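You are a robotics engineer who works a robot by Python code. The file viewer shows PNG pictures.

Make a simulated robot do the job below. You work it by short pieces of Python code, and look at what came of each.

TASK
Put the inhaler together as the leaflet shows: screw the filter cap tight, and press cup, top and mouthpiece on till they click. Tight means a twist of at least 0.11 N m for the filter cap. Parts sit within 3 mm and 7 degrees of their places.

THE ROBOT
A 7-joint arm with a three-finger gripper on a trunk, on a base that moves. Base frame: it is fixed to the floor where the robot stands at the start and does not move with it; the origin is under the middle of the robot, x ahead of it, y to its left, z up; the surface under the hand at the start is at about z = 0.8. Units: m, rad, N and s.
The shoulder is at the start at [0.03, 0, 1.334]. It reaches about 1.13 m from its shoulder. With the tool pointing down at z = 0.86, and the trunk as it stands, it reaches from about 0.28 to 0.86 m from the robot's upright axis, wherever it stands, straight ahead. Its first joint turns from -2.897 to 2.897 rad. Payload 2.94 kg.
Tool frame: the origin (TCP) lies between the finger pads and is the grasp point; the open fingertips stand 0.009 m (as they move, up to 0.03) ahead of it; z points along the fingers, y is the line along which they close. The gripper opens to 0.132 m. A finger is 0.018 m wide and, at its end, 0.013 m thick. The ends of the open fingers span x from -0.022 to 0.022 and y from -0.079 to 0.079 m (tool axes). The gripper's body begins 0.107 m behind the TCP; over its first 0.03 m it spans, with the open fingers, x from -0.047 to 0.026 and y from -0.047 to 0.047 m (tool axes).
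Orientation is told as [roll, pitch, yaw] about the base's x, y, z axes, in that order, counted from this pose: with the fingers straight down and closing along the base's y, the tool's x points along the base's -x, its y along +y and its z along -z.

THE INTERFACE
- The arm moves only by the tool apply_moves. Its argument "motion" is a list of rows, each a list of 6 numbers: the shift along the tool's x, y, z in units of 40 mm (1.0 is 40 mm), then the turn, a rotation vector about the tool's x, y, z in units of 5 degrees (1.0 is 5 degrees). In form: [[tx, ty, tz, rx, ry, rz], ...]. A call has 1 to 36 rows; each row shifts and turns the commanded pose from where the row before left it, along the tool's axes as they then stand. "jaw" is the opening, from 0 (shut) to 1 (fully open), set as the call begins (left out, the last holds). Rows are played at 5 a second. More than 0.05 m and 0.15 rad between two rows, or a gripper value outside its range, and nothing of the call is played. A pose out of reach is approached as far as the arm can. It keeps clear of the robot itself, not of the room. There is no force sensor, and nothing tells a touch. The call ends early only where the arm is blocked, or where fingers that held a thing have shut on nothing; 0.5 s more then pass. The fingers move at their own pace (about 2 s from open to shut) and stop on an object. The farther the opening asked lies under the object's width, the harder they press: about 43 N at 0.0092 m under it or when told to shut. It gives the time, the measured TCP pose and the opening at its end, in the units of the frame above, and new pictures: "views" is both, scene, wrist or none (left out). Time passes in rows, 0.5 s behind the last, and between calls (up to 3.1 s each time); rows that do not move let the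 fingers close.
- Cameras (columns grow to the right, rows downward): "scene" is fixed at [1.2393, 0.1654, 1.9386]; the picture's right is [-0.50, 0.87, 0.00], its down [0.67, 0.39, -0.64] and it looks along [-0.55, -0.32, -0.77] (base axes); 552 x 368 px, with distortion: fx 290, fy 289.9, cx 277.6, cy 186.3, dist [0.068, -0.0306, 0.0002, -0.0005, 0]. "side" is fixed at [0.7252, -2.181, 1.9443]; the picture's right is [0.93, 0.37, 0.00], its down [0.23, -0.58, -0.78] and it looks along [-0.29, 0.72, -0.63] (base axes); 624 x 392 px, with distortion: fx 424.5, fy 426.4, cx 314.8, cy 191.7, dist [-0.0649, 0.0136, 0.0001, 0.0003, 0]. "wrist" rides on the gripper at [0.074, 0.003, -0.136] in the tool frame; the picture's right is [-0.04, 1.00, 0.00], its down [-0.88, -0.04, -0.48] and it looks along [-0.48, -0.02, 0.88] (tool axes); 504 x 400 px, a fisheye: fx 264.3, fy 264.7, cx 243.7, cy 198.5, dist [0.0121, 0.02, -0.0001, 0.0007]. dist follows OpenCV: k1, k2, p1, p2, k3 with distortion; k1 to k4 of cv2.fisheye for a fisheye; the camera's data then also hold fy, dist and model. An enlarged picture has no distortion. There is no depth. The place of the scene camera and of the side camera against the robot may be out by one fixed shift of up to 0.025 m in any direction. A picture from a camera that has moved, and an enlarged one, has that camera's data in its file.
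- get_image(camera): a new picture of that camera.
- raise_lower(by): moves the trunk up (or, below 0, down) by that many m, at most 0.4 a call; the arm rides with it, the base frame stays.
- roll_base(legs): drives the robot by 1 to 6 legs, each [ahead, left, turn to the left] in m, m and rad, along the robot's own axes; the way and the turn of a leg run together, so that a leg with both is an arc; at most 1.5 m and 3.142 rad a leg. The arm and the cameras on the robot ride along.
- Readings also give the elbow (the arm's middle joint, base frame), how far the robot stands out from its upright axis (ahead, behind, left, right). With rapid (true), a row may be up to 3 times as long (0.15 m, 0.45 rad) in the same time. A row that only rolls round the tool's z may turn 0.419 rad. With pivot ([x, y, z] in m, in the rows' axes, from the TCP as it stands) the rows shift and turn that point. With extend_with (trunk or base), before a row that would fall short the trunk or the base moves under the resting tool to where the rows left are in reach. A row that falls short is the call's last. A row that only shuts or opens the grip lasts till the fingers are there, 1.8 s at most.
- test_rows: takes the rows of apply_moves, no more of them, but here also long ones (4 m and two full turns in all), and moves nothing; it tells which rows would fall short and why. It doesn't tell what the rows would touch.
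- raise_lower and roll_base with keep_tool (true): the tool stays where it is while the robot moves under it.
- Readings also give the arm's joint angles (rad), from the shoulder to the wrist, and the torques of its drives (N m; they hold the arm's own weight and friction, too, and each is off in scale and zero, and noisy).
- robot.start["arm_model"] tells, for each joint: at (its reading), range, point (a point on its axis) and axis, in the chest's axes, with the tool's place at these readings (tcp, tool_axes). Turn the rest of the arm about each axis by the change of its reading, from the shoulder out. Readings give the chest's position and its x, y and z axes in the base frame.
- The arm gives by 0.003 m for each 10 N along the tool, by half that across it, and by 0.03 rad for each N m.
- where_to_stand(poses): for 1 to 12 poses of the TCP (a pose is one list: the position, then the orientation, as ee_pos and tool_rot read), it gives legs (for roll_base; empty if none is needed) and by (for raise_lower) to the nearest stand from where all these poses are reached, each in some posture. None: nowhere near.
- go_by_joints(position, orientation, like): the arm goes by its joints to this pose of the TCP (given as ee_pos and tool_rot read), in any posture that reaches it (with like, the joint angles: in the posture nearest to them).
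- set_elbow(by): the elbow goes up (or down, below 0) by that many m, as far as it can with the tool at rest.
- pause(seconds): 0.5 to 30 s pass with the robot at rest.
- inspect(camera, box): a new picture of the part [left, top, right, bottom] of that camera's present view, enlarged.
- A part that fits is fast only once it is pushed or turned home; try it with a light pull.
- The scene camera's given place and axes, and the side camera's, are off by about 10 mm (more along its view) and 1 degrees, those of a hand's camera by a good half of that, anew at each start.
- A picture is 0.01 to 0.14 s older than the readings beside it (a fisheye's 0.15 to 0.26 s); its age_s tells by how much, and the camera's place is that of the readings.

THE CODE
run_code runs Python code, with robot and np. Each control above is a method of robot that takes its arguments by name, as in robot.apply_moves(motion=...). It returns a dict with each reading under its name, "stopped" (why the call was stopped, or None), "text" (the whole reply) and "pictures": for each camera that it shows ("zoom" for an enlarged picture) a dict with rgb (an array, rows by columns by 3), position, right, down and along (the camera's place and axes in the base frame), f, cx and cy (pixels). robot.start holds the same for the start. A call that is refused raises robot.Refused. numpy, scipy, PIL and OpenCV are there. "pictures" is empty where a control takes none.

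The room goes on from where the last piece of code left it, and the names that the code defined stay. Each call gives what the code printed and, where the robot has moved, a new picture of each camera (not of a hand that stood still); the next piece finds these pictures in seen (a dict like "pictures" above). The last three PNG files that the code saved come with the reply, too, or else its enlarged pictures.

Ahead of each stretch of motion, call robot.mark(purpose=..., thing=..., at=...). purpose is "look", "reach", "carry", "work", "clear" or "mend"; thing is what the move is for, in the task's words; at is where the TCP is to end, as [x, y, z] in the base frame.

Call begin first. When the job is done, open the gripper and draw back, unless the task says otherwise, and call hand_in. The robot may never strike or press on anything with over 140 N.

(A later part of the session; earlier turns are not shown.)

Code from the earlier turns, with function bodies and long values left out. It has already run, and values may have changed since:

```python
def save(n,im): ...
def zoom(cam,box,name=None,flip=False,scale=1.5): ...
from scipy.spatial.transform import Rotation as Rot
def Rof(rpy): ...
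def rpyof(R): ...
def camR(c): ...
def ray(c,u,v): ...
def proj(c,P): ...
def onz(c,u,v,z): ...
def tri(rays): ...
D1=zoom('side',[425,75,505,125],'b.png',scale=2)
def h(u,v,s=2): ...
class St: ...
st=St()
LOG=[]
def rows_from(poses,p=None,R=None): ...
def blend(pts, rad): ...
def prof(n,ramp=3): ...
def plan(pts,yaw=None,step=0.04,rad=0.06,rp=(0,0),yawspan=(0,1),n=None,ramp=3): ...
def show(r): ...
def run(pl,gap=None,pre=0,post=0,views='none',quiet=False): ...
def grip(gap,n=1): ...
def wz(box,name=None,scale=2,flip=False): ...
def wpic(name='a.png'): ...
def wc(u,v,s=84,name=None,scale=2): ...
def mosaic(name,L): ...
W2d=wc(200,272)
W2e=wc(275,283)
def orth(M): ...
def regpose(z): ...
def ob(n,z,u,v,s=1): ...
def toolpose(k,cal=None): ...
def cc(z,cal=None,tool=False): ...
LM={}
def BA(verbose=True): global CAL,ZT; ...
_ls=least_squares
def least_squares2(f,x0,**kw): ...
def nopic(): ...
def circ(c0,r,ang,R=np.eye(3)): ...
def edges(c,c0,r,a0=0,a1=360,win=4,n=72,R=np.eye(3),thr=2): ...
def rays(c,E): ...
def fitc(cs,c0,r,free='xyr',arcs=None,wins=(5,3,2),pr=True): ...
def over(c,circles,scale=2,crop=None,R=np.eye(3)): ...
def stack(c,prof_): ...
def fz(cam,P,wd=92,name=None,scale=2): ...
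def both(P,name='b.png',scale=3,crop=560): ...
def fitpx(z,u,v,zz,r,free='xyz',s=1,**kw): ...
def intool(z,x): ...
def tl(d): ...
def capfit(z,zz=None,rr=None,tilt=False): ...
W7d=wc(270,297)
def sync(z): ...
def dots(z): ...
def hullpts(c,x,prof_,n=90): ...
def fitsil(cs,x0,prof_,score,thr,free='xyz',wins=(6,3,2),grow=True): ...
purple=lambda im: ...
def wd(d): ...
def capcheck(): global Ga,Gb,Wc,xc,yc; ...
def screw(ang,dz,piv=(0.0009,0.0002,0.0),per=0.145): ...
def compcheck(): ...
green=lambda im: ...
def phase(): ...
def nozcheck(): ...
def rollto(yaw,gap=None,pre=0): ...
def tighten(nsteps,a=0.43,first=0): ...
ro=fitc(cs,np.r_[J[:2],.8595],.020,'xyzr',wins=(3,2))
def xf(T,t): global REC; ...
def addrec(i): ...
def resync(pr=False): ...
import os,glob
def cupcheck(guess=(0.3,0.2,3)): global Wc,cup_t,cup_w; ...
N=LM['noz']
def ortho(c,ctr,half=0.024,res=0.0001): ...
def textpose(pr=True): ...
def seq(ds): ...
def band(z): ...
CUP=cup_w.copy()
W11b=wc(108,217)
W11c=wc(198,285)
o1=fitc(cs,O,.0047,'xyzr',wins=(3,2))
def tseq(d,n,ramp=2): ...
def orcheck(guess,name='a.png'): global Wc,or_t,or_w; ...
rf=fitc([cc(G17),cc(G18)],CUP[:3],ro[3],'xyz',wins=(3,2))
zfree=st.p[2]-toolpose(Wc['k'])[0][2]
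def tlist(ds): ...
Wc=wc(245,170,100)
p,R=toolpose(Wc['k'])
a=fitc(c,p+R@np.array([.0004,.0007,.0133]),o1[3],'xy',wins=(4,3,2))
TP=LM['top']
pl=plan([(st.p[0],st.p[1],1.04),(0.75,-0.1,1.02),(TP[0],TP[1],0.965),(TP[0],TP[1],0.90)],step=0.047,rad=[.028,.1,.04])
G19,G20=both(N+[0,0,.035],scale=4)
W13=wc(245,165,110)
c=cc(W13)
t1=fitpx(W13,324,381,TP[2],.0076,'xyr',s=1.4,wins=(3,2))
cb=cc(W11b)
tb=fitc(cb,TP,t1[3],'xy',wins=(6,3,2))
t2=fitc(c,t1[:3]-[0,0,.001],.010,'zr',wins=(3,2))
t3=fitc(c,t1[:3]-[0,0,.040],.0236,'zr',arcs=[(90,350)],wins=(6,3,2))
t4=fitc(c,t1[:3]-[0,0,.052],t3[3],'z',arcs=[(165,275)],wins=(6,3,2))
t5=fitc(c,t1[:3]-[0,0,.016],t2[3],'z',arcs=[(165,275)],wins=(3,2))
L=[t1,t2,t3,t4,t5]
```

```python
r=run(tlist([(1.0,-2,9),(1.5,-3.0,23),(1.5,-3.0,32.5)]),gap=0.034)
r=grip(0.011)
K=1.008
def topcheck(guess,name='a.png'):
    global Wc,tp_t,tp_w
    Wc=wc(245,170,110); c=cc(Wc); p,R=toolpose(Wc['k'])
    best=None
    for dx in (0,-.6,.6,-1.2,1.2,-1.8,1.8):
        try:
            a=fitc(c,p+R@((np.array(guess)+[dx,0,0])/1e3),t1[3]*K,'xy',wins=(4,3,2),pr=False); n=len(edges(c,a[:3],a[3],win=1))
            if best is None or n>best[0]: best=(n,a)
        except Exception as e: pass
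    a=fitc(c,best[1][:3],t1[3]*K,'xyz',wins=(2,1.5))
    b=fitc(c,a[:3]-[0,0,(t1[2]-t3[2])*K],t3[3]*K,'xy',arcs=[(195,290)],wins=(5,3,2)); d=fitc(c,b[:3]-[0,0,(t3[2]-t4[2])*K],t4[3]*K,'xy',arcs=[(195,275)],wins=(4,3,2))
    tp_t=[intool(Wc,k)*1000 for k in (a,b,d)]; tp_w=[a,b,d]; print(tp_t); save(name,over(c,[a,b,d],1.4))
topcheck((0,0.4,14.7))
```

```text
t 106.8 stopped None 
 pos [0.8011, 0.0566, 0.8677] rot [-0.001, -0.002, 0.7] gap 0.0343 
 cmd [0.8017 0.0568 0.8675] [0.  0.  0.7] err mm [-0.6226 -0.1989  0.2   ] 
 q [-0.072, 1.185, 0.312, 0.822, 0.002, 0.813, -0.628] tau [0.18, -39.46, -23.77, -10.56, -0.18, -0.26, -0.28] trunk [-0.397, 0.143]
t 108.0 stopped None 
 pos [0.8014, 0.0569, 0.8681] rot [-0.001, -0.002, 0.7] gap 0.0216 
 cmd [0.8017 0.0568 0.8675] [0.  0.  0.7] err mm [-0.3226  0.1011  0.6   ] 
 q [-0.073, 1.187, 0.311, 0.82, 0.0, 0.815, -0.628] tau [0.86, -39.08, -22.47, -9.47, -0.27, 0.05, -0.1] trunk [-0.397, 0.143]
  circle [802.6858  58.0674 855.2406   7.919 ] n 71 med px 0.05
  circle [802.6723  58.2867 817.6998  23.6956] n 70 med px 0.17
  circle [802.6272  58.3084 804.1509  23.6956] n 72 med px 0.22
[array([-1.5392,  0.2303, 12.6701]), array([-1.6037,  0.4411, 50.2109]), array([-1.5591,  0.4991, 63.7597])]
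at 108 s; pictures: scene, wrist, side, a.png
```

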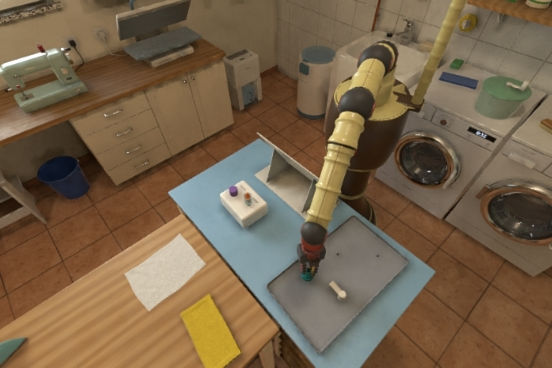

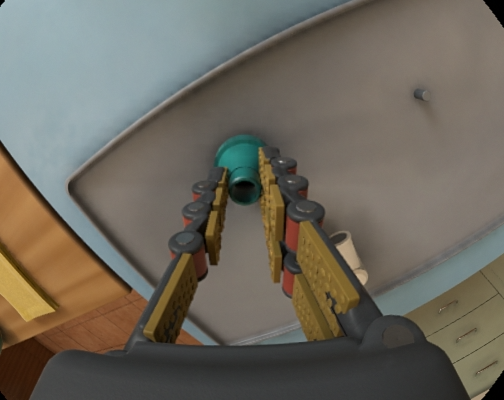

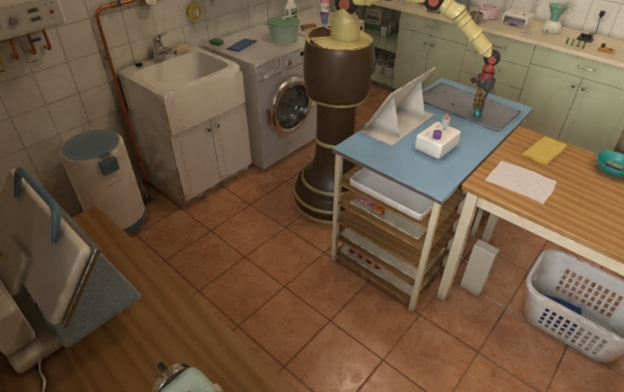

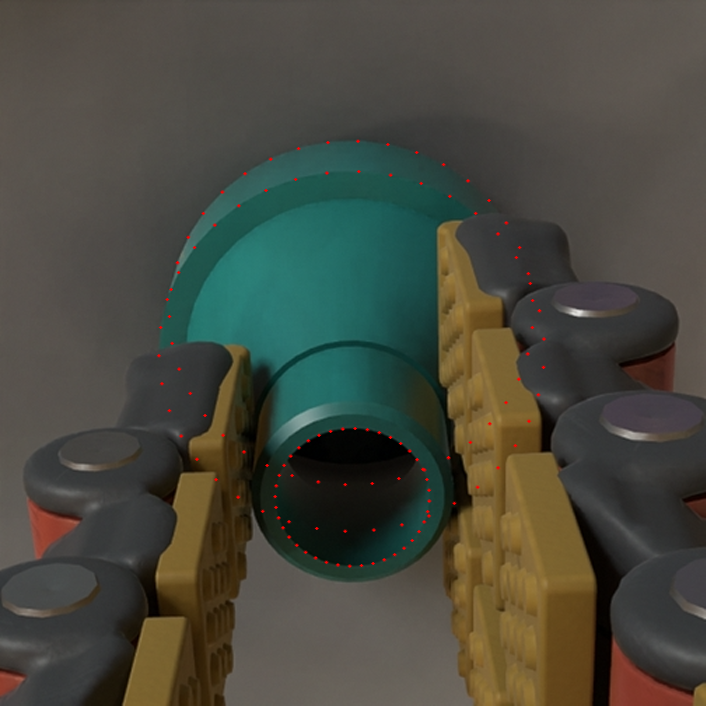

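```python
addrec(len(LOG)-2);addrec(len(LOG)-1);resync()
T=CUP[:3]-Rof([0,0,.7])@np.r_[tp_t[2][:2]/1e3,0]
robot.mark(purpose='carry',thing='top',at=[0.6585,-0.298,0.998])
pl=plan([(st.p[0],st.p[1],0.96),(0.73,-0.13,1.06),(T[0],T[1],1.068),(T[0],T[1],1.016)],step=0.045,rad=[.045,.1,.022])
r=run(pl); W14=wc(245,160,110,'a.png',1.4); cc(W14); addrec(len(LOG)-1); Ga,Gb=both(N+[0,0,.055],scale=4)
```

```text
resync [ 0.0174  0.362   0.2622 -0.006  -0.5932  0.163 ]
t 112.2 stopped None 
 pos [0.6576, -0.2995, 1.0169] rot [0.001, 0.0, 0.7] gap 0.0216 
 cmd [ 0.6584 -0.2983  1.016 ] [0.  0.  0.7] err mm [-0.7633 -1.2456  0.9   ] 
 q [0.449, 0.717, 0.435, 1.21, 0.003, 0.773, -1.15] tau [0.02, -34.25, -23.4, -10.8, -0.03, -0.09, -0.26] trunk [-0.397, 0.143]
at 112 s; pictures: scene, wrist, side, a.png, b.png
```

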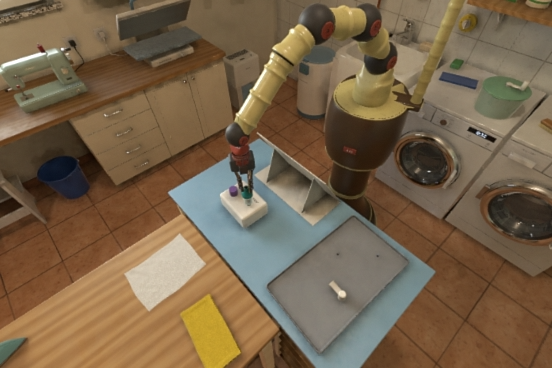

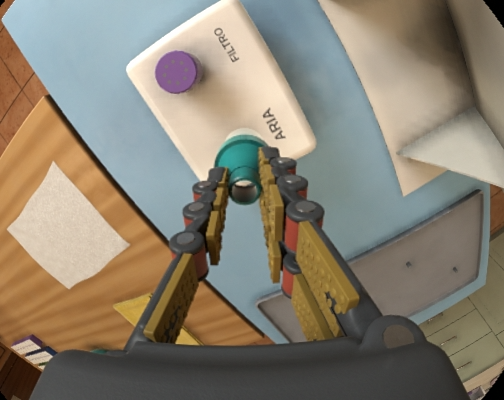

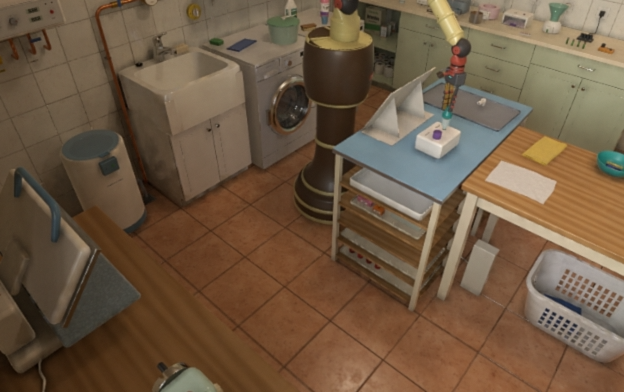

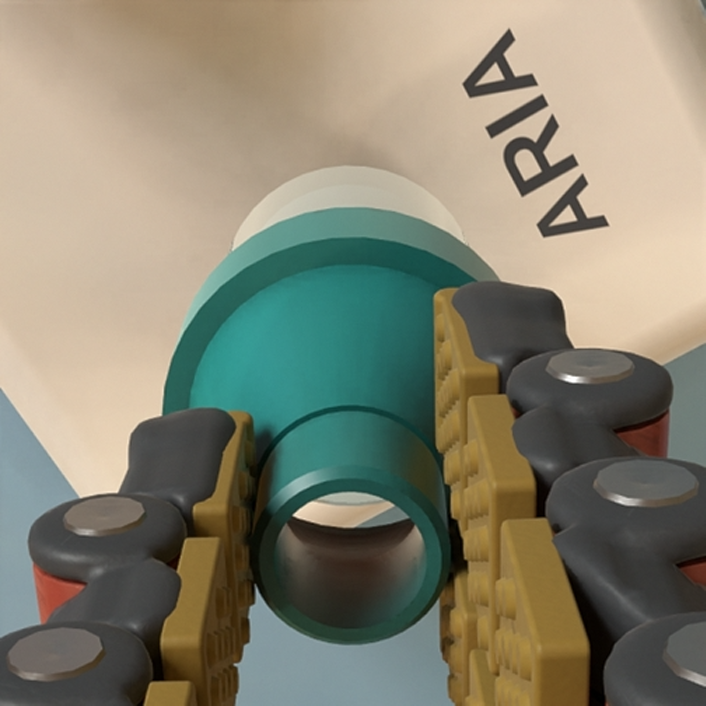

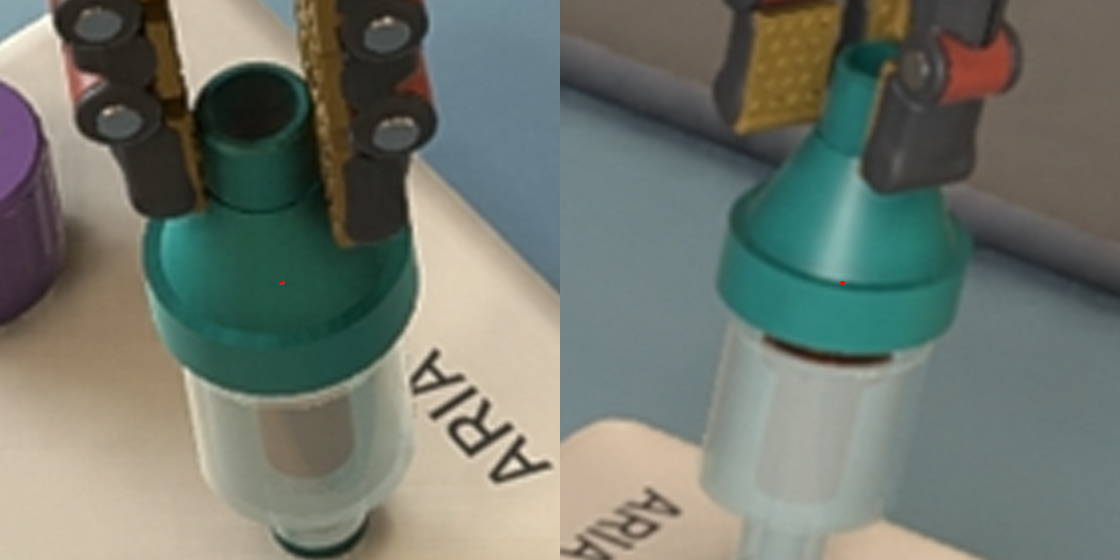

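```python
zs=textpose(); topcheck(tp_t[0]); c=cc(Wc); p,R=toolpose(Wc['k'])
cb_=fitc(c,CUP[:3]-[0,0,.0361],ro[3],'xy',arcs=[(190,250)],wins=(4,3,2))
print([intool(Wc,k)*1000 for k in (cb_,CUP)], rpyof(R))
Ga,Gb=both(N+[0,0,.055],'a.png',scale=4); cs=[cc(Ga),cc(Gb)]
TPP=[(0,.0237),(-.0135,.0237)]
e=fitsil(cs,tp_w[1][:3],TPP,green,25)
print('cup by fixed',rf*1000)
mosaic('a.png',[over(c,tp_w+[cb_],1)]+[over(k,stack(e,TPP)+[rf],5,504) for k in cs])
```

```text
text [-1.6687  1.9853] 0.985 1.0
  text [-1.5777  0.134 ] 0.994 1.0
  posefix [-0.2879  0.0226  0.6476 -0.0139  0.4061 -1.8366]
  circle [ 658.5004 -298.447  1004.3677    7.919 ] n 65 med px 0.07
  circle [ 658.1723 -297.9399  966.8268   23.6956] n 72 med px 0.22
  circle [ 657.9774 -297.8247  953.2779   23.6956] n 72 med px 0.25
[array([-1.428 ,  0.0366, 12.8172]), array([-1.5207,  0.6024, 50.3586]), array([-1.452 ,  0.8039, 63.9076])]
  circle [ 659.4173 -296.8541  907.602    19.99  ] n 72 med px 0.0
[array([ -3.2008,   0.5807, 109.5826]), array([-3.0342,  0.7197, 73.4828])] [0.0009 0.0005 0.6984]
  sil [ 658.7794 -297.3785  965.6189   -0.4208] [282, 281] 0.31
cup by fixed [ 659.6393 -296.5608  944.1372   19.99  ]
at 112 s; pictures: a.png
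```

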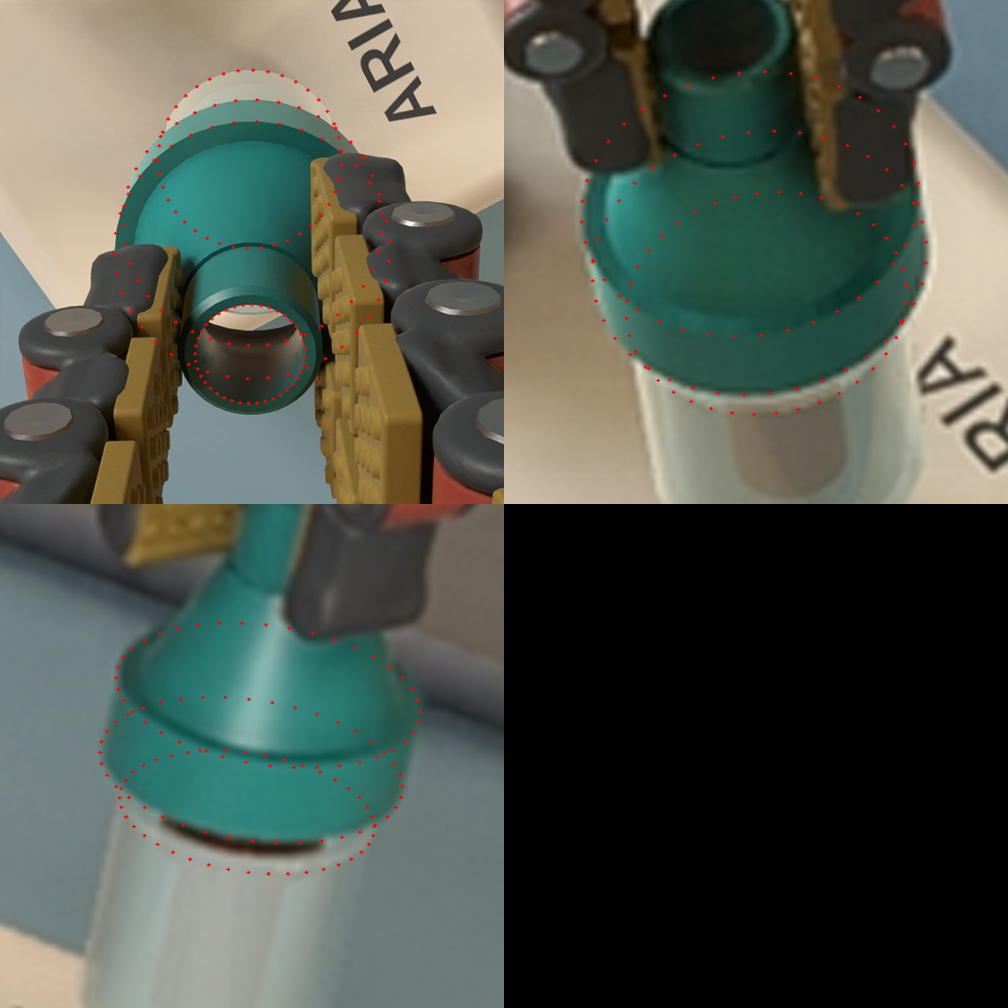

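```python
robot.mark(purpose='work',thing='top',at=[0.6587,-0.2986,0.996])
zfree=st.p[2]-toolpose(Wc['k'])[0][2]
r=run(seq([(1.15,.85,-z) for z in (2.5,6,10,14,18,22)]),post=1)
def topstate():
    global Ga,Gb,e
    zs=textpose(False); topcheck(tp_t[0]); p,R=toolpose(Wc['k']); print('give',(p[2]-st.p[2]+zfree)*1000,'skirt bottom',tp_w[2][:3]*1000)
    Ga,Gb=both(N+[0,0,.045],scale=4); e=fitsil([cc(Ga),cc(Gb)],tp_w[1][:3],TPP,green,25)
topstate()
```

```text
t 113.7 stopped None 
 pos [0.658, -0.2988, 1.0006] rot [-0.002, -0.001, 0.7] gap 0.0212 
 cmd [ 0.6595 -0.2974  0.994 ] [0.  0.  0.7] err mm [-1.5133 -1.3956  6.6   ] 
 q [0.445, 0.752, 0.44, 1.189, 0.002, 0.754, -1.147] tau [-0.31, -26.3, -17.67, -8.61, 0.08, -1.38, -0.3] trunk [-0.397, 0.143]
  posefix [ 0.1285  0.4299  0.0374  0.3451 -0.0971 -1.7059]
  circle [ 659.739  -297.5063  987.3653    7.919 ] n 61 med px 0.26
  circle [ 659.3413 -297.3178  949.8244   23.6956] n 72 med px 0.0
  circle [ 659.1239 -297.2953  936.2755   23.6956] n 72 med px 0.24
[array([-1.743 ,  0.0819, 13.3026]), array([-1.4432,  0.5659, 50.8417]), array([-1.2491,  0.7532, 64.3896])]
give 5.477008286098206 skirt bottom [ 659.1239 -297.2953  936.2755]
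  sil [ 659.6026 -296.9892  948.7982   -0.48  ] [268, 279] 0.29
at 114 s; pictures: scene, wrist, side, a.png, b.png
```

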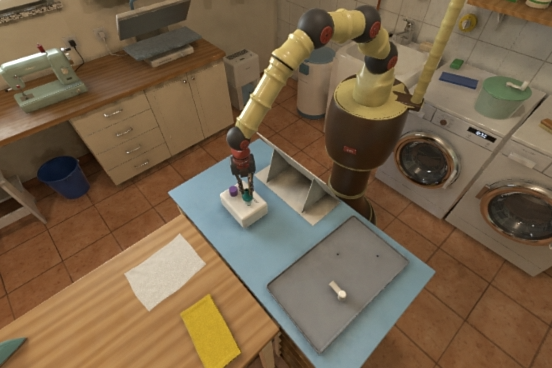

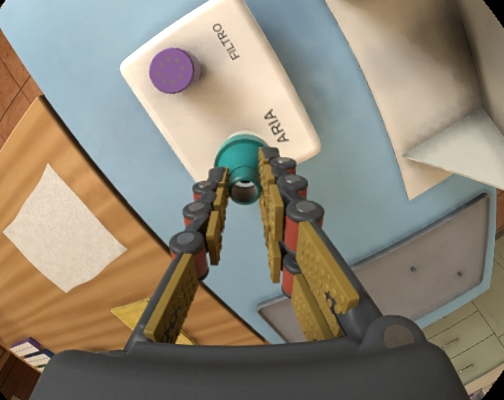

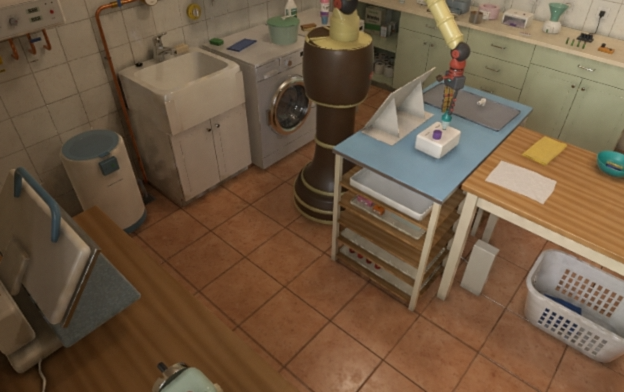

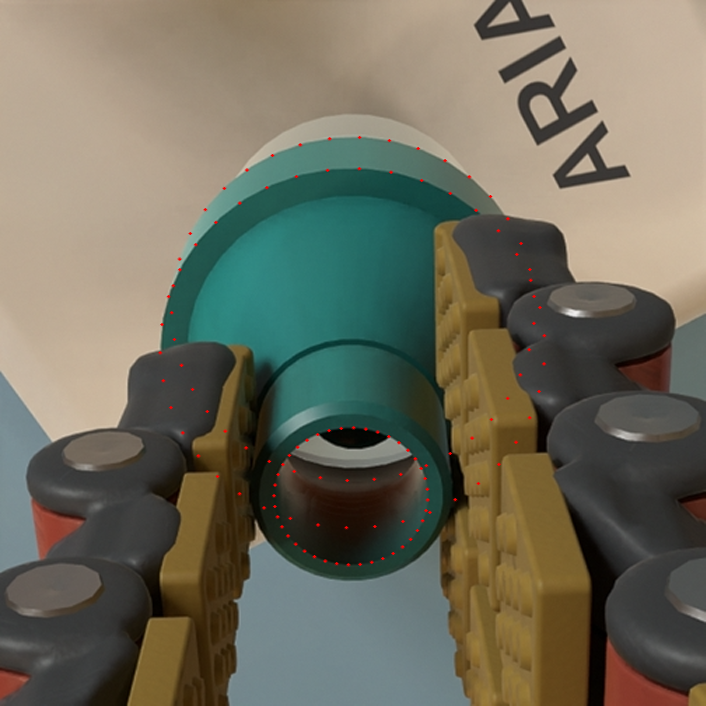

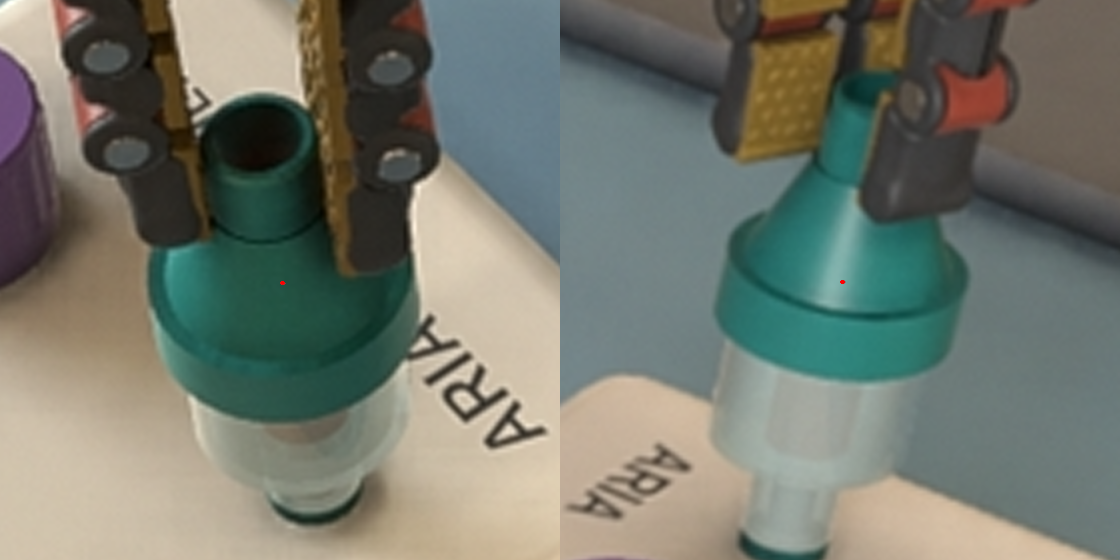

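```python
r=run(seq([(0,0,-2.5),(0,0,-5),(0,0,-7)]),post=1); topstate(); os.remove('a.png')
```

```text
t 114.6 stopped None 
 pos [0.6581, -0.2988, 1.0006] rot [0.0, -0.001, 0.7] gap 0.0212 
 cmd [ 0.6595 -0.2974  0.987 ] [0.  0.  0.7] err mm [-1.4133 -1.3956 13.6   ] 
 q [0.445, 0.763, 0.435, 1.178, 0.0, 0.763, -1.145] tau [-2.8, -19.44, -13.49, -6.78, 0.29, -2.66, -0.11] trunk [-0.397, 0.143]
  posefix [ 0.0894  0.3132  0.1047  0.2459 -0.0471 -1.4613]
  circle [ 659.6863 -297.5891  987.4397    7.919 ] n 62 med px 0.24
  circle [ 659.3012 -297.393   949.8989   23.6956] n 72 med px 0.01
  circle [ 659.0873 -297.365   936.35     23.6956] n 72 med px 0.0
[array([-1.7119,  0.1301, 13.2575]), array([-1.4484,  0.5598, 50.7975]), array([-1.2685,  0.7303, 64.3458])]
give 12.507522313622509 skirt bottom [ 659.0873 -297.365   936.35  ]
  sil [ 659.5964 -297.0003  948.8013   -0.4497] [268, 279] 0.31
at 115 s; pictures: scene, wrist, side, b.png
```

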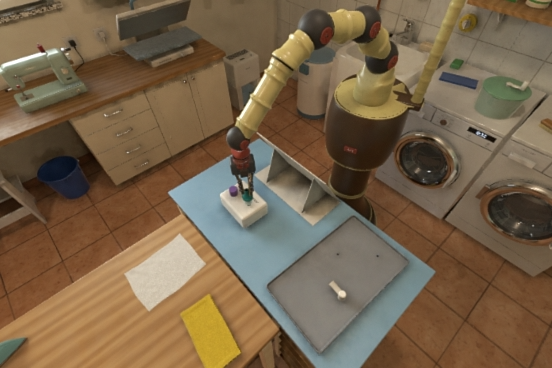

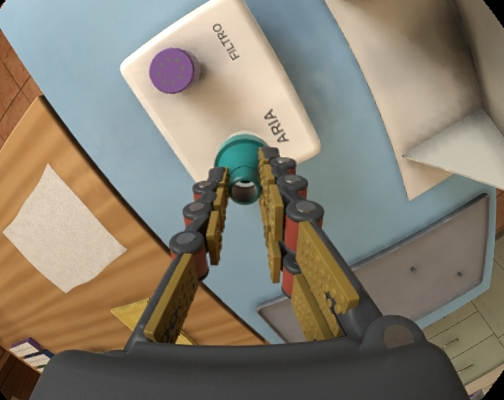

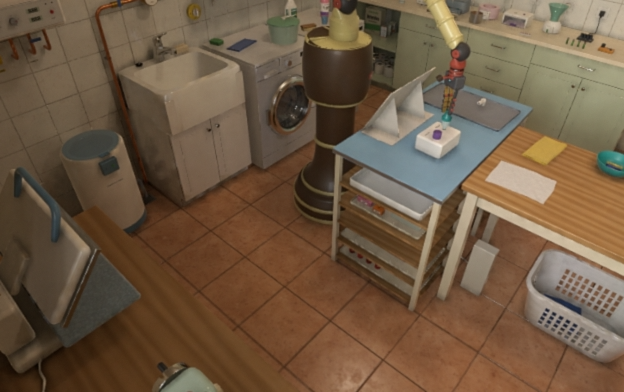

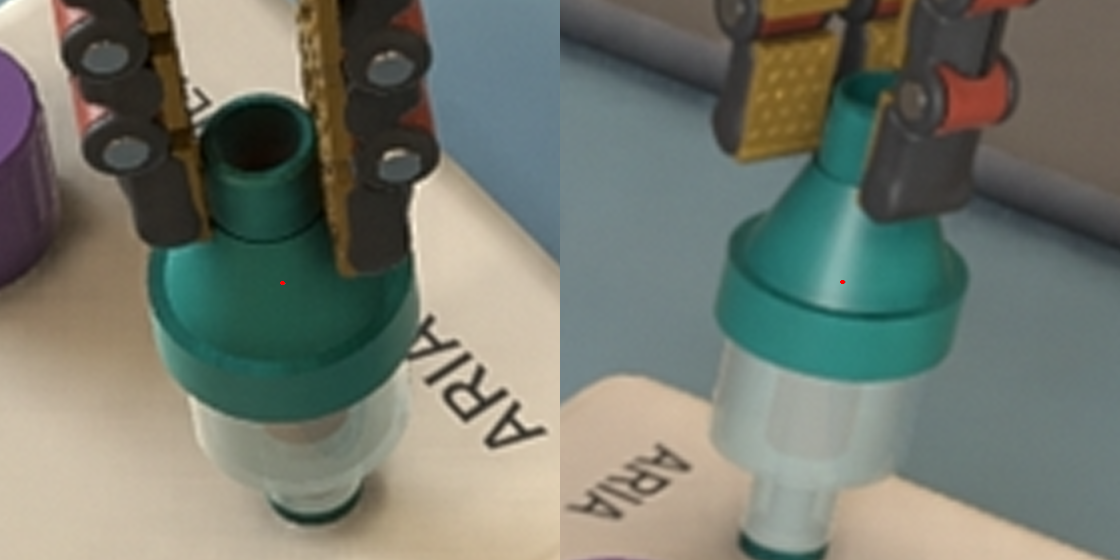

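```python
r=run(seq([(0,0,6),(0,0,12),(0,0,15.8)]),post=1); topstate(); os.remove('a.png'); band(fz('side',N+[0,0,.01]))
```

```text
t 115.5 stopped None 
 pos [0.6582, -0.2987, 1.0007] rot [0.001, 0.0, 0.699] gap 0.0212 
 cmd [ 0.6595 -0.2974  1.0028] [0.  0.  0.7] err mm [-1.3133 -1.2956 -2.1   ] 
 q [0.445, 0.744, 0.44, 1.196, -0.002, 0.759, -1.143] tau [-1.02, -36.8, -24.88, -11.58, 0.46, -0.54, -0.24] trunk [-0.397, 0.143]
  posefix [-0.1284  0.216   0.6892  0.1194  0.2742 -1.2072]
  circle [ 659.6935 -297.3986  987.3107    7.919 ] n 61 med px 0.24
  circle [ 659.3251 -297.2536  949.7698   23.6956] n 72 med px 0.12
  circle [ 659.1189 -297.2466  936.2209   23.6956] n 72 med px 0.21
[array([-1.6485,  0.1748, 13.2938]), array([-1.5063,  0.4745, 50.8353]), array([-1.3697,  0.5952, 64.3845])]
give -3.379261017662616 skirt bottom [ 659.1189 -297.2466  936.2209]
  sil [ 659.5882 -296.9122  948.8993   -0.4126] [267, 282] 0.3
[152 150 148 149 148 143 127  96  68  45  35  33  37  45  73 104 128 149 154 157 158 158 158]
at 116 s; pictures: scene, wrist, side, b.png
```

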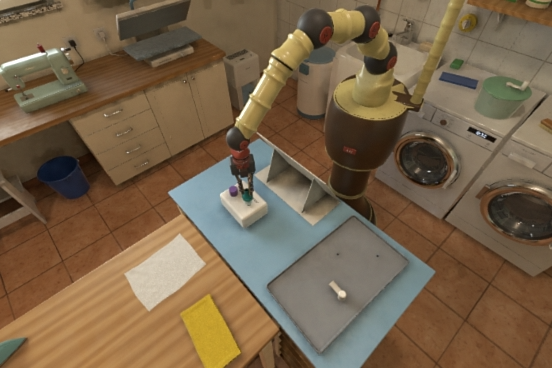

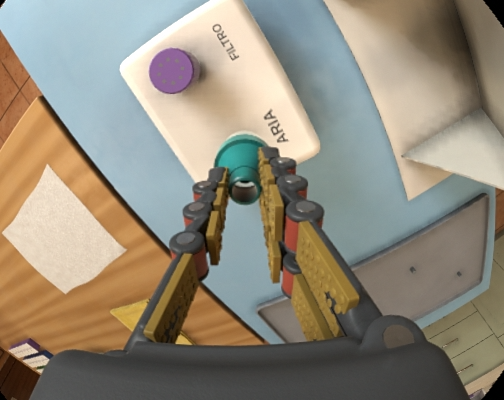

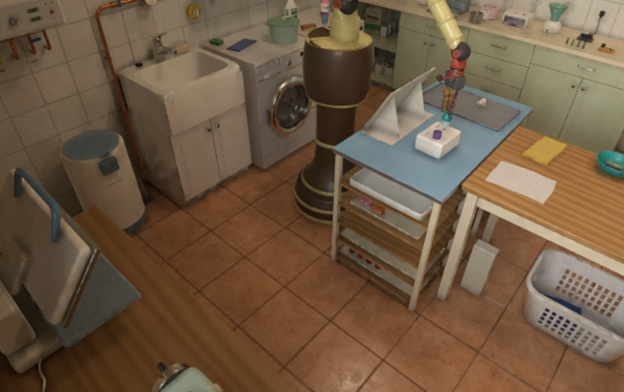

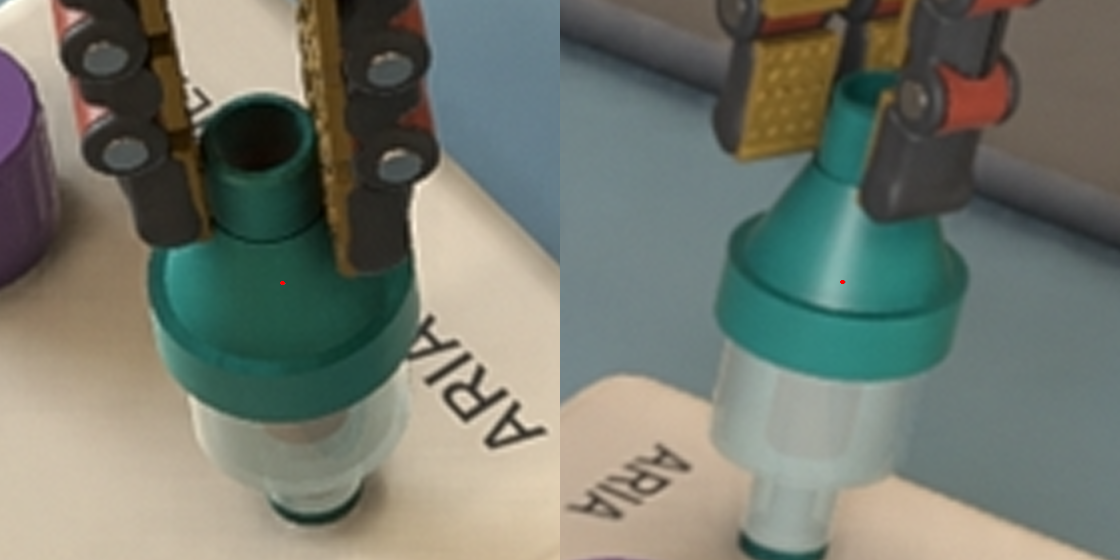

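```python
NECK=tp_w[0].copy()
M=LM['mouth']; cs=[cc(z) for z in (W2e,W7d)]
m1=fitc(cs,M,.0112,'xyzr',wins=(4,3,2)); m2=fitc(cs,m1[:3]-[0,0,.003],.014,'zr',arcs=[(90,280),(130,330)],wins=(4,3,2)); m3=fitc(cs,m1[:3]-[0,0,.036],m2[3],'z',arcs=[(120,260),(160,240)],wins=(5,3,2))
mosaic('a.png',[over(k,[m1,m2,m3],1.6,504) for k in cs+[cc(W11c)]]+[over(cc(D1),[m1,m2,m3],5,504)])
d=LM['spout']-M; YM=np.arctan2(-d[1],-d[0]); print(YM,np.degrees(YM))
pl=plan([(st.p[0],st.p[1],1.06),(0.77,0.0,1.03),(M[0],M[1],0.955),(M[0],M[1],0.885)],yaw=YM,step=0.047,rad=[.028,.1,.04],yawspan=(.1,.92))
print(robot.test_rows(motion=rows_from(pl[0]+[(M+[0,0,.006],Rof([0,0,YM])),(M+[0.006,0.002,.004],Rof([0,0,YM]))]))['text'])
```

```text
circle [819.3381 205.6087 840.1397  11.2235] n 133 med px 0.72
  circle [819.3381 205.6087 836.5355  13.7506] n 135 med px 0.37
  circle [819.3381 205.6087 804.6981  13.7506] n 100 med px 0.89
1.180772663322744 67.65329017281492
every row is in reach
at 116 s; pictures: scene, wrist, side, a.png
```

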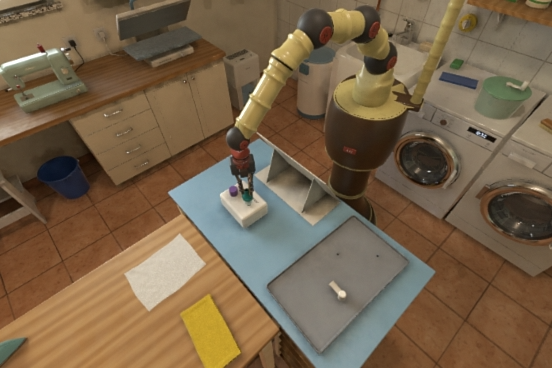

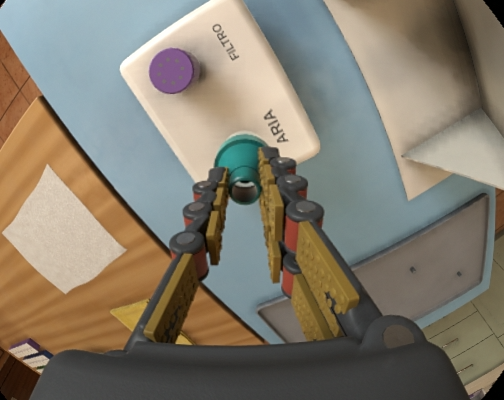

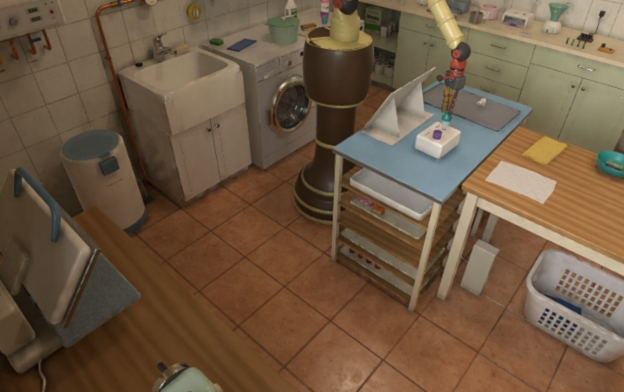

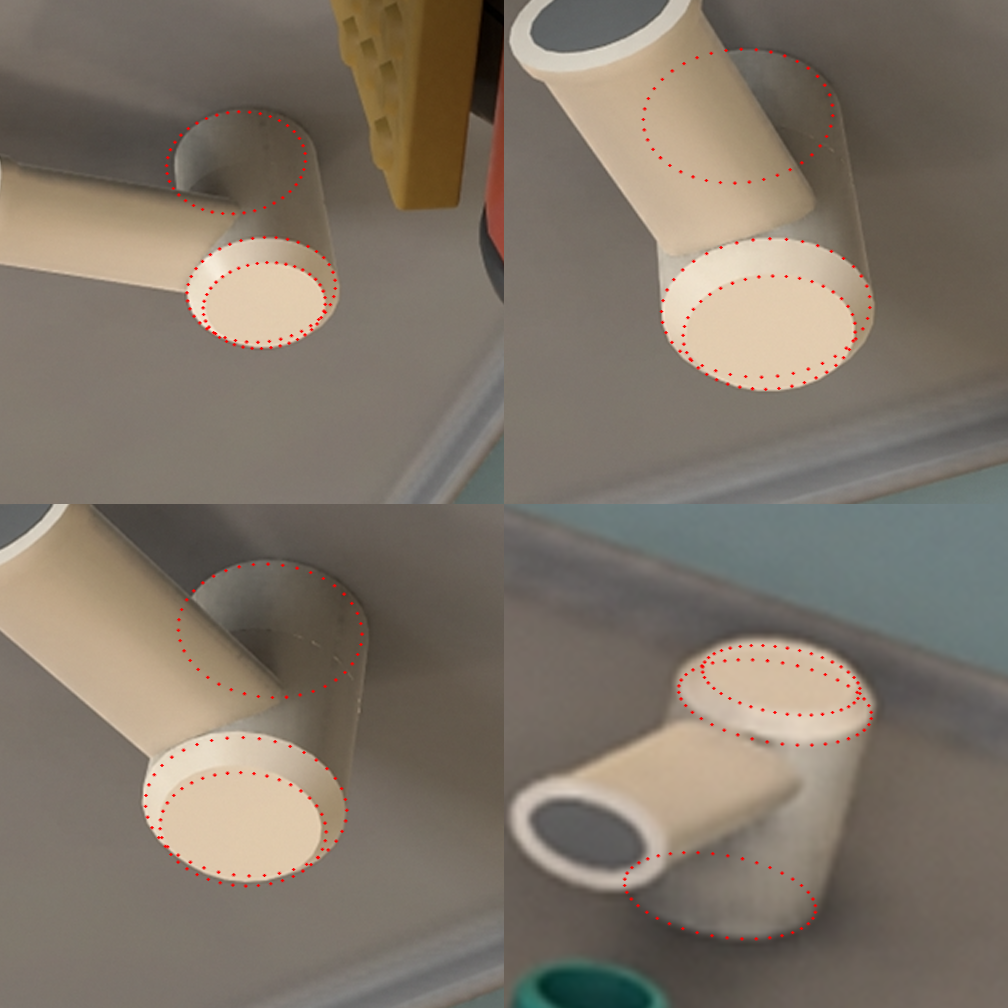

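```python
robot.mark(purpose='clear',thing='top',at=[0.658,-0.299,1.06])
r=grip(0.036); addrec(len(LOG)-1); resync()
robot.mark(purpose='reach',thing='mouthpiece',at=[0.8193,0.206,0.846])
pl=plan([(st.p[0],st.p[1],1.06),(0.77,0.0,1.03),(M[0],M[1],0.955),(M[0],M[1],0.885)],yaw=YM,step=0.047,rad=[.028,.1,.04],yawspan=(.1,.92))
r=run(pl,gap=0.05); W15=wc(245,140,130,'a.png',1.6); cc(W15); addrec(len(LOG)-1); G21,G22=both(N+[0,0,.045],scale=4)
```

```text
t 116.7 stopped None 
 pos [0.6588, -0.2991, 1.0019] rot [0.001, 0.0, 0.699] gap 0.036 
 cmd [ 0.6595 -0.2974  1.0028] [0.  0.  0.7] err mm [-0.7133 -1.6956 -0.9   ] 
 q [0.445, 0.756, 0.403, 1.227, 0.0, 0.752, -1.145] tau [-0.29, -35.18, -23.25, -10.23, -0.18, -0.09, -0.21] trunk [-0.397, 0.143]
resync [-0.2226 -0.4224 -0.1276  0.3322  0.0876 -0.2024]
t 121.2 stopped None 
 pos [0.8171, 0.2042, 0.8869] rot [-0.001, -0.004, 1.181] gap 0.05 
 cmd [0.8192 0.2059 0.885 ] [0.     0.     1.1808] err mm [-2.1369 -1.6862  1.9   ] 
 q [-0.253, 1.309, 0.199, 0.67, 0.005, 0.953, -0.932] tau [-0.45, -40.7, -25.72, -11.76, -0.21, -0.01, -0.16] trunk [-0.397, 0.143]
at 121 s; pictures: scene, wrist, side, a.png, b.png
```

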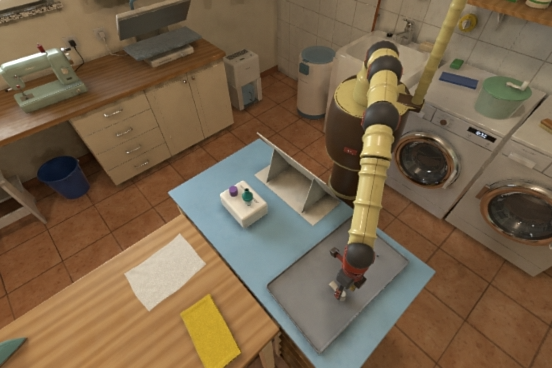

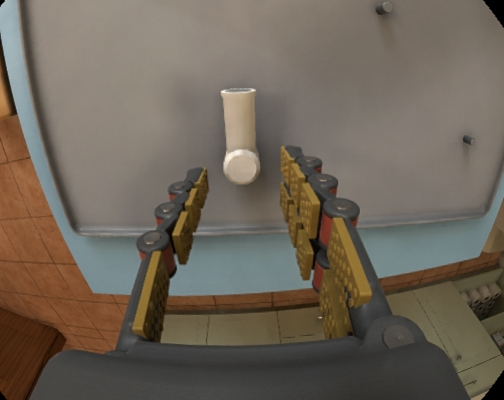

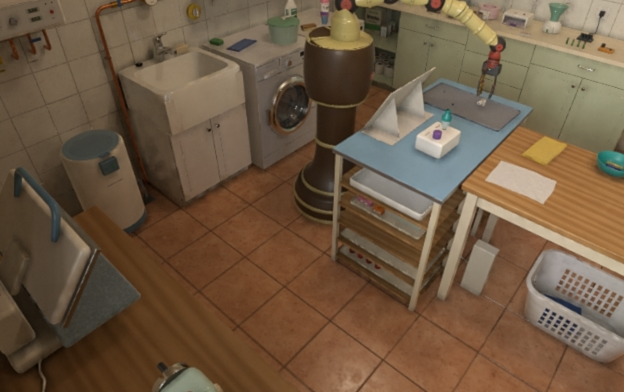

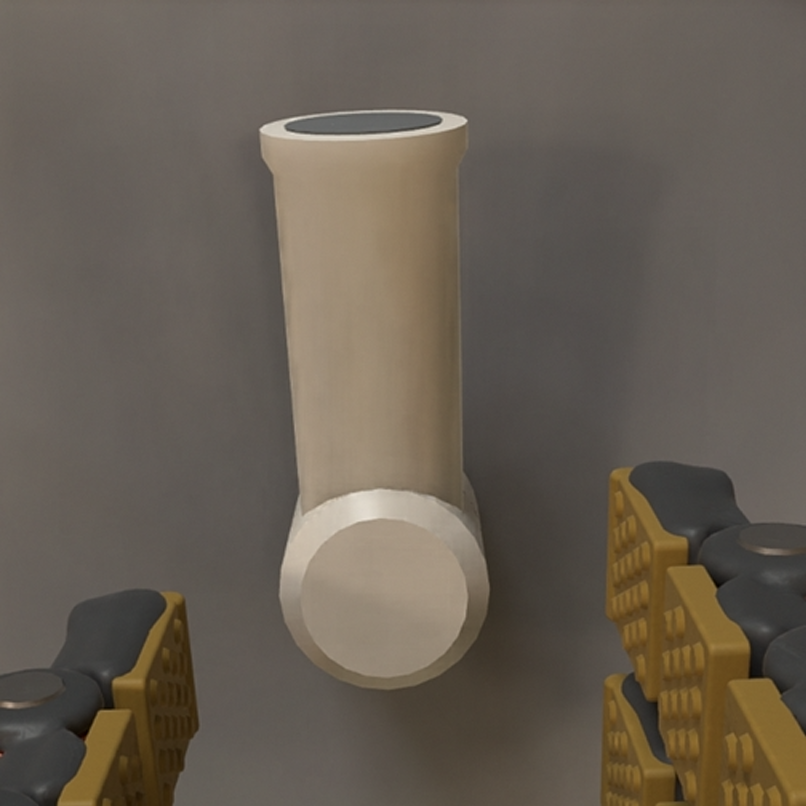

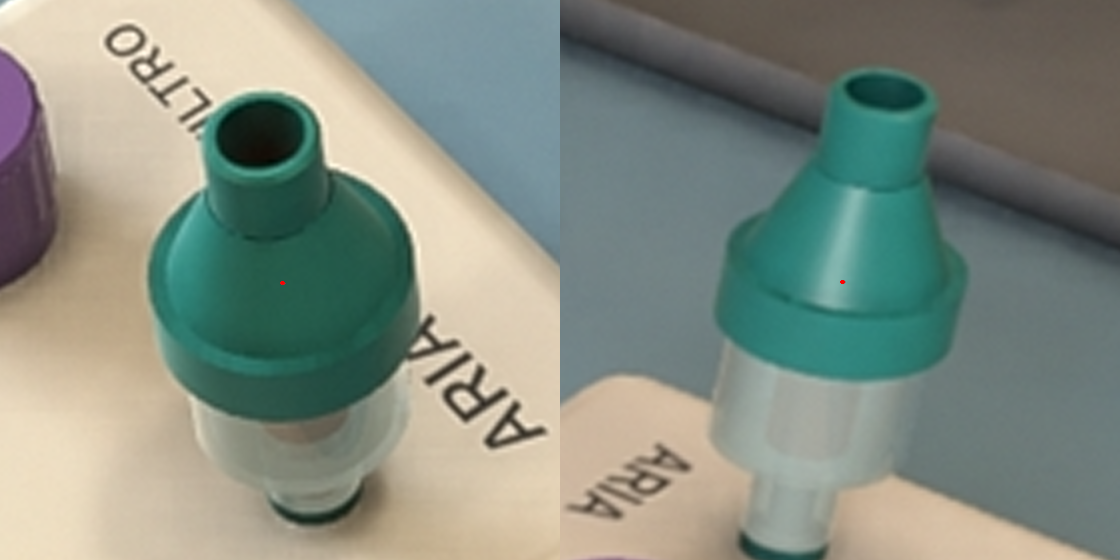

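```python
W15=wc(245,140,130); W15b=wc(243,165,84); c=cc(W15b)
def fitrig(views,x0,model,free,wins=(4,3,2),shift=False):
    # x = [x,y,z,rx,ry] + radii/heights; views = [(cam,[(circle index,a0,a1)])]
    x=np.r_[x0,np.array(model,float).ravel(),np.zeros(2*len(views))]; nm=5+2*len(model); idx=list(free)+(list(range(nm,len(x))) if shift else [])
    def geo(xx,j,i):
        T=Rot.from_rotvec([xx[3],xx[4],0]).as_matrix(); return xx[:3]+T[:,2]*xx[5+2*j]+np.r_[xx[nm+2*i:nm+2*i+2],0],xx[6+2*j],T
    for w in wins:
        E=[(i,c,j,edges(c,*geo(x,j,i)[:2],a0,a1,win=w,R=geo(x,j,i)[2])) for i,(c,L) in enumerate(views) for j,a0,a1 in L]
        def f(y):
            xx=x.copy(); xx[idx]=y/1000; res=[]
            for i,c,j,e in E:
                if len(e)==0: continue
                C,r_,T=geo(xx,j,i); d=rays(c,e); t=((C-c['position'])@T[:,2])/(d@T[:,2]); res+=list((np.linalg.norm(c['position']+d*t[:,None]-C,axis=1)-r_)*c['f']/np.abs(t))
            return np.r_[res,xx[nm:]/.001]
        s=_ls(f,x[idx]*1000,loss='soft_l1',f_scale=w/6); x[idx]=s.x/1000
    print('  rig',x*1000,'med',np.median(np.abs(s.fun)).round(2)); return x,geo
a=fitpx(W15,384,598,M[2],m1[3],'xy',s=1.6,wins=(4,3,2))
views=[(cc(W2e),[(0,0,360),(1,90,280),(2,120,260)]),(cc(W7d),[(0,0,360),(1,130,330),(2,160,230)]),(cc(W11c),[(0,0,360),(1,120,300),(2,130,240)])]
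x,geo=fitrig(views,np.r_[m1[:3],.04,-.016],[(0,.0112),(-.003,.014),(-.036,.014)],[0,1,2,3,4,6,7,8,9,10],wins=(6,4,3,2),shift=True)
MM=x[5:11].reshape(3,2); T0=Rot.from_rotvec([x[3],x[4],0]).as_matrix(); SP=T0.T@(LM['spout']-LM['mouth']); print('spout in body',SP*1000)
x2,geo2=fitrig([(c,[(0,0,360),(1,0,360)])],np.r_[a[:3],x[3:5]],MM,[0,1,2,3,4])
p,R=toolpose(W15['k']); print('top in tool',intool(W15,x2)*1000,'axis in tool',R.T@T0[:,2],R.T@geo2(x2,0,0)[2][:,2])
mosaic('a.png',[over(v[0],[np.r_[geo(x,j,i)[:2]] for j in range(3)],1.6,504,R=T0) for i,v in enumerate(views)]+[over(c,[np.r_[geo2(x2,j,0)[:2]] for j in range(3)],1.6,504,R=T0)])
```

```text
circle [818.47   203.5133 839.7259  11.2235] n 54 med px 0.24
  rig [820.4371 206.1227 838.7073  47.4459 -13.5689   0.      11.0113  -3.0105  14.0435 -36.0914  14.1279   0.4423  -0.0366  -0.0915   1.0928  -0.2104  -0.5325] med 0.19
spout in body [-21.7934 -53.058   -1.5893]
  rig [819.0445 204.0398 837.9733  47.0809 -10.3678   0.      11.0113  -3.0105  14.0435 -36.0914  14.1279   0.       0.    ] med 0.24
top in tool [-0.2276 -1.7945 48.673 ] axis in tool [ 0.0457 -0.0058 -0.9989] [ 0.0442 -0.0086 -0.999 ]
at 121 s; pictures: a.png
```

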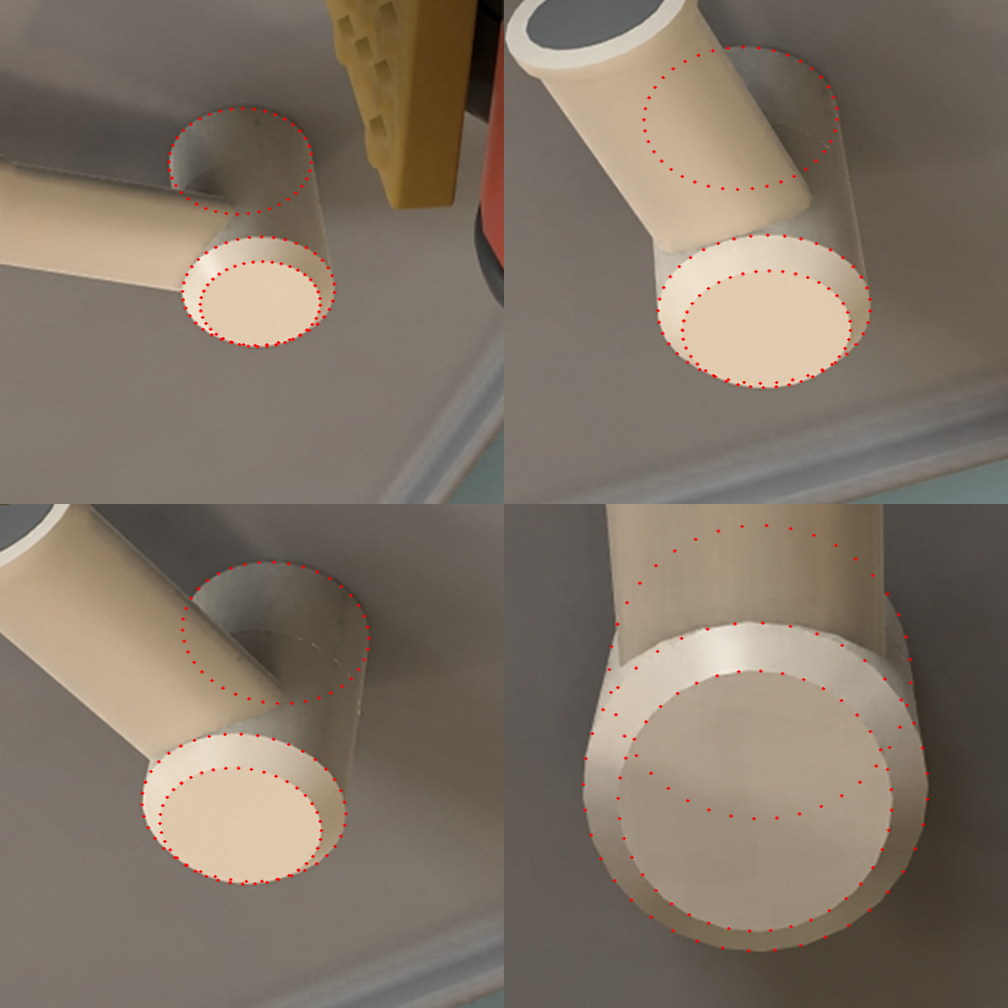

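```python
rv=np.array([-0.004,-0.045,0.]); Rn=Rot.from_rotvec(rv).as_matrix(); dd=np.array([-0.4,-1.8,48.7])-Rn@np.array([0,0.3,7.5])
poses=[(tl(dd*u),st.R@Rot.from_rotvec(rv*k).as_matrix()) for u,k in ((.25,.5),(.6,.9),(.87,1),(1,1))]
r=run((poses,st.yaw),gap=0.042); r=grip(0.018)
def mouthcheck(guess,ax=(0,0)):
    global Wc,mo_t,mo_w,mo_ax,xm
    Wc=wc(245,185,84); c=cc(Wc); p,R=toolpose(Wc['k']); up=R@np.array([ax[0],ax[1],-1]); rv=np.array([-up[1],up[0]]); T=Rot.from_rotvec([*rv,0]).as_matrix()
    sc=[(len(edges(c,p+R@((np.array(guess)+[dx,dy,0])/1e3),MM[0,1],win=2,R=T))+len(edges(c,p+R@((np.array(guess)+[dx,dy,3])/1e3),MM[1,1],win=2,R=T)),dx,dy) for dx in np.arange(-2.4,2.5,.3) for dy in (-.3,0,.3)]
    _,dx,dy=max(sc)
    xm,g=fitrig([(c,[(0,0,360),(1,np.degrees(st.yaw)+50,np.degrees(st.yaw)+310)])],np.r_[p+R@((np.array(guess)+[dx,dy,0])/1e3),rv],MM,[0,1,2,3,4]); T=g(xm,0,0)[2]
    mo_w=[np.r_[g(xm,j,0)[:2]] for j in range(3)]; mo_t=[intool(Wc,k)*1000 for k in mo_w]; mo_ax=R.T@T[:,2]; print(mo_t,'axis tool',mo_ax,'world',T[:,2]); save('a.png',over(c,mo_w,1.4,R=T))
mouthcheck((0,.3,7.5)); W16=wc(243,145,150,'b.png',1.4)
```

```text
t 122.3 stopped None 
 pos [0.8199, 0.2045, 0.8457] rot [0.006, -0.047, 1.182] gap 0.0419 
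 cmd [0.8212 0.2051 0.8438] [ 0.004  -0.045   1.1807] err mm [-1.3308 -0.6343  1.9089] 
 q [-0.239, 1.388, 0.195, 0.621, 0.051, 0.909, -0.972] tau [0.3, -42.19, -24.63, -11.13, -0.25, -0.11, 0.02] trunk [-0.397, 0.143]
t 123.7 stopped None 
 pos [0.8203, 0.2046, 0.8455] rot [0.005, -0.044, 1.18] gap 0.0271 
 cmd [0.8212 0.2051 0.8438] [ 0.004  -0.045   1.1807] err mm [-0.9308 -0.5343  1.7089] 
 q [-0.241, 1.393, 0.19, 0.614, 0.049, 0.915, -0.97] tau [0.54, -40.88, -25.15, -11.61, -0.16, -0.11, -0.06] trunk [-0.397, 0.143]
  rig [820.6231 206.3702 838.3999  47.5272   3.8604   0.      11.0113  -3.0105  14.0435 -36.0914  14.1279   0.       0.    ] med 0.24
[array([-1.862 , -0.0425,  6.4274]), array([-1.8606,  0.0075,  9.4374]), array([-1.8454,  0.5569, 42.5138])] axis tool [-0.0005 -0.0166 -0.9999] world [ 0.0039 -0.0475  0.9989]
at 124 s; pictures: scene, wrist, side, a.png, b.png
```

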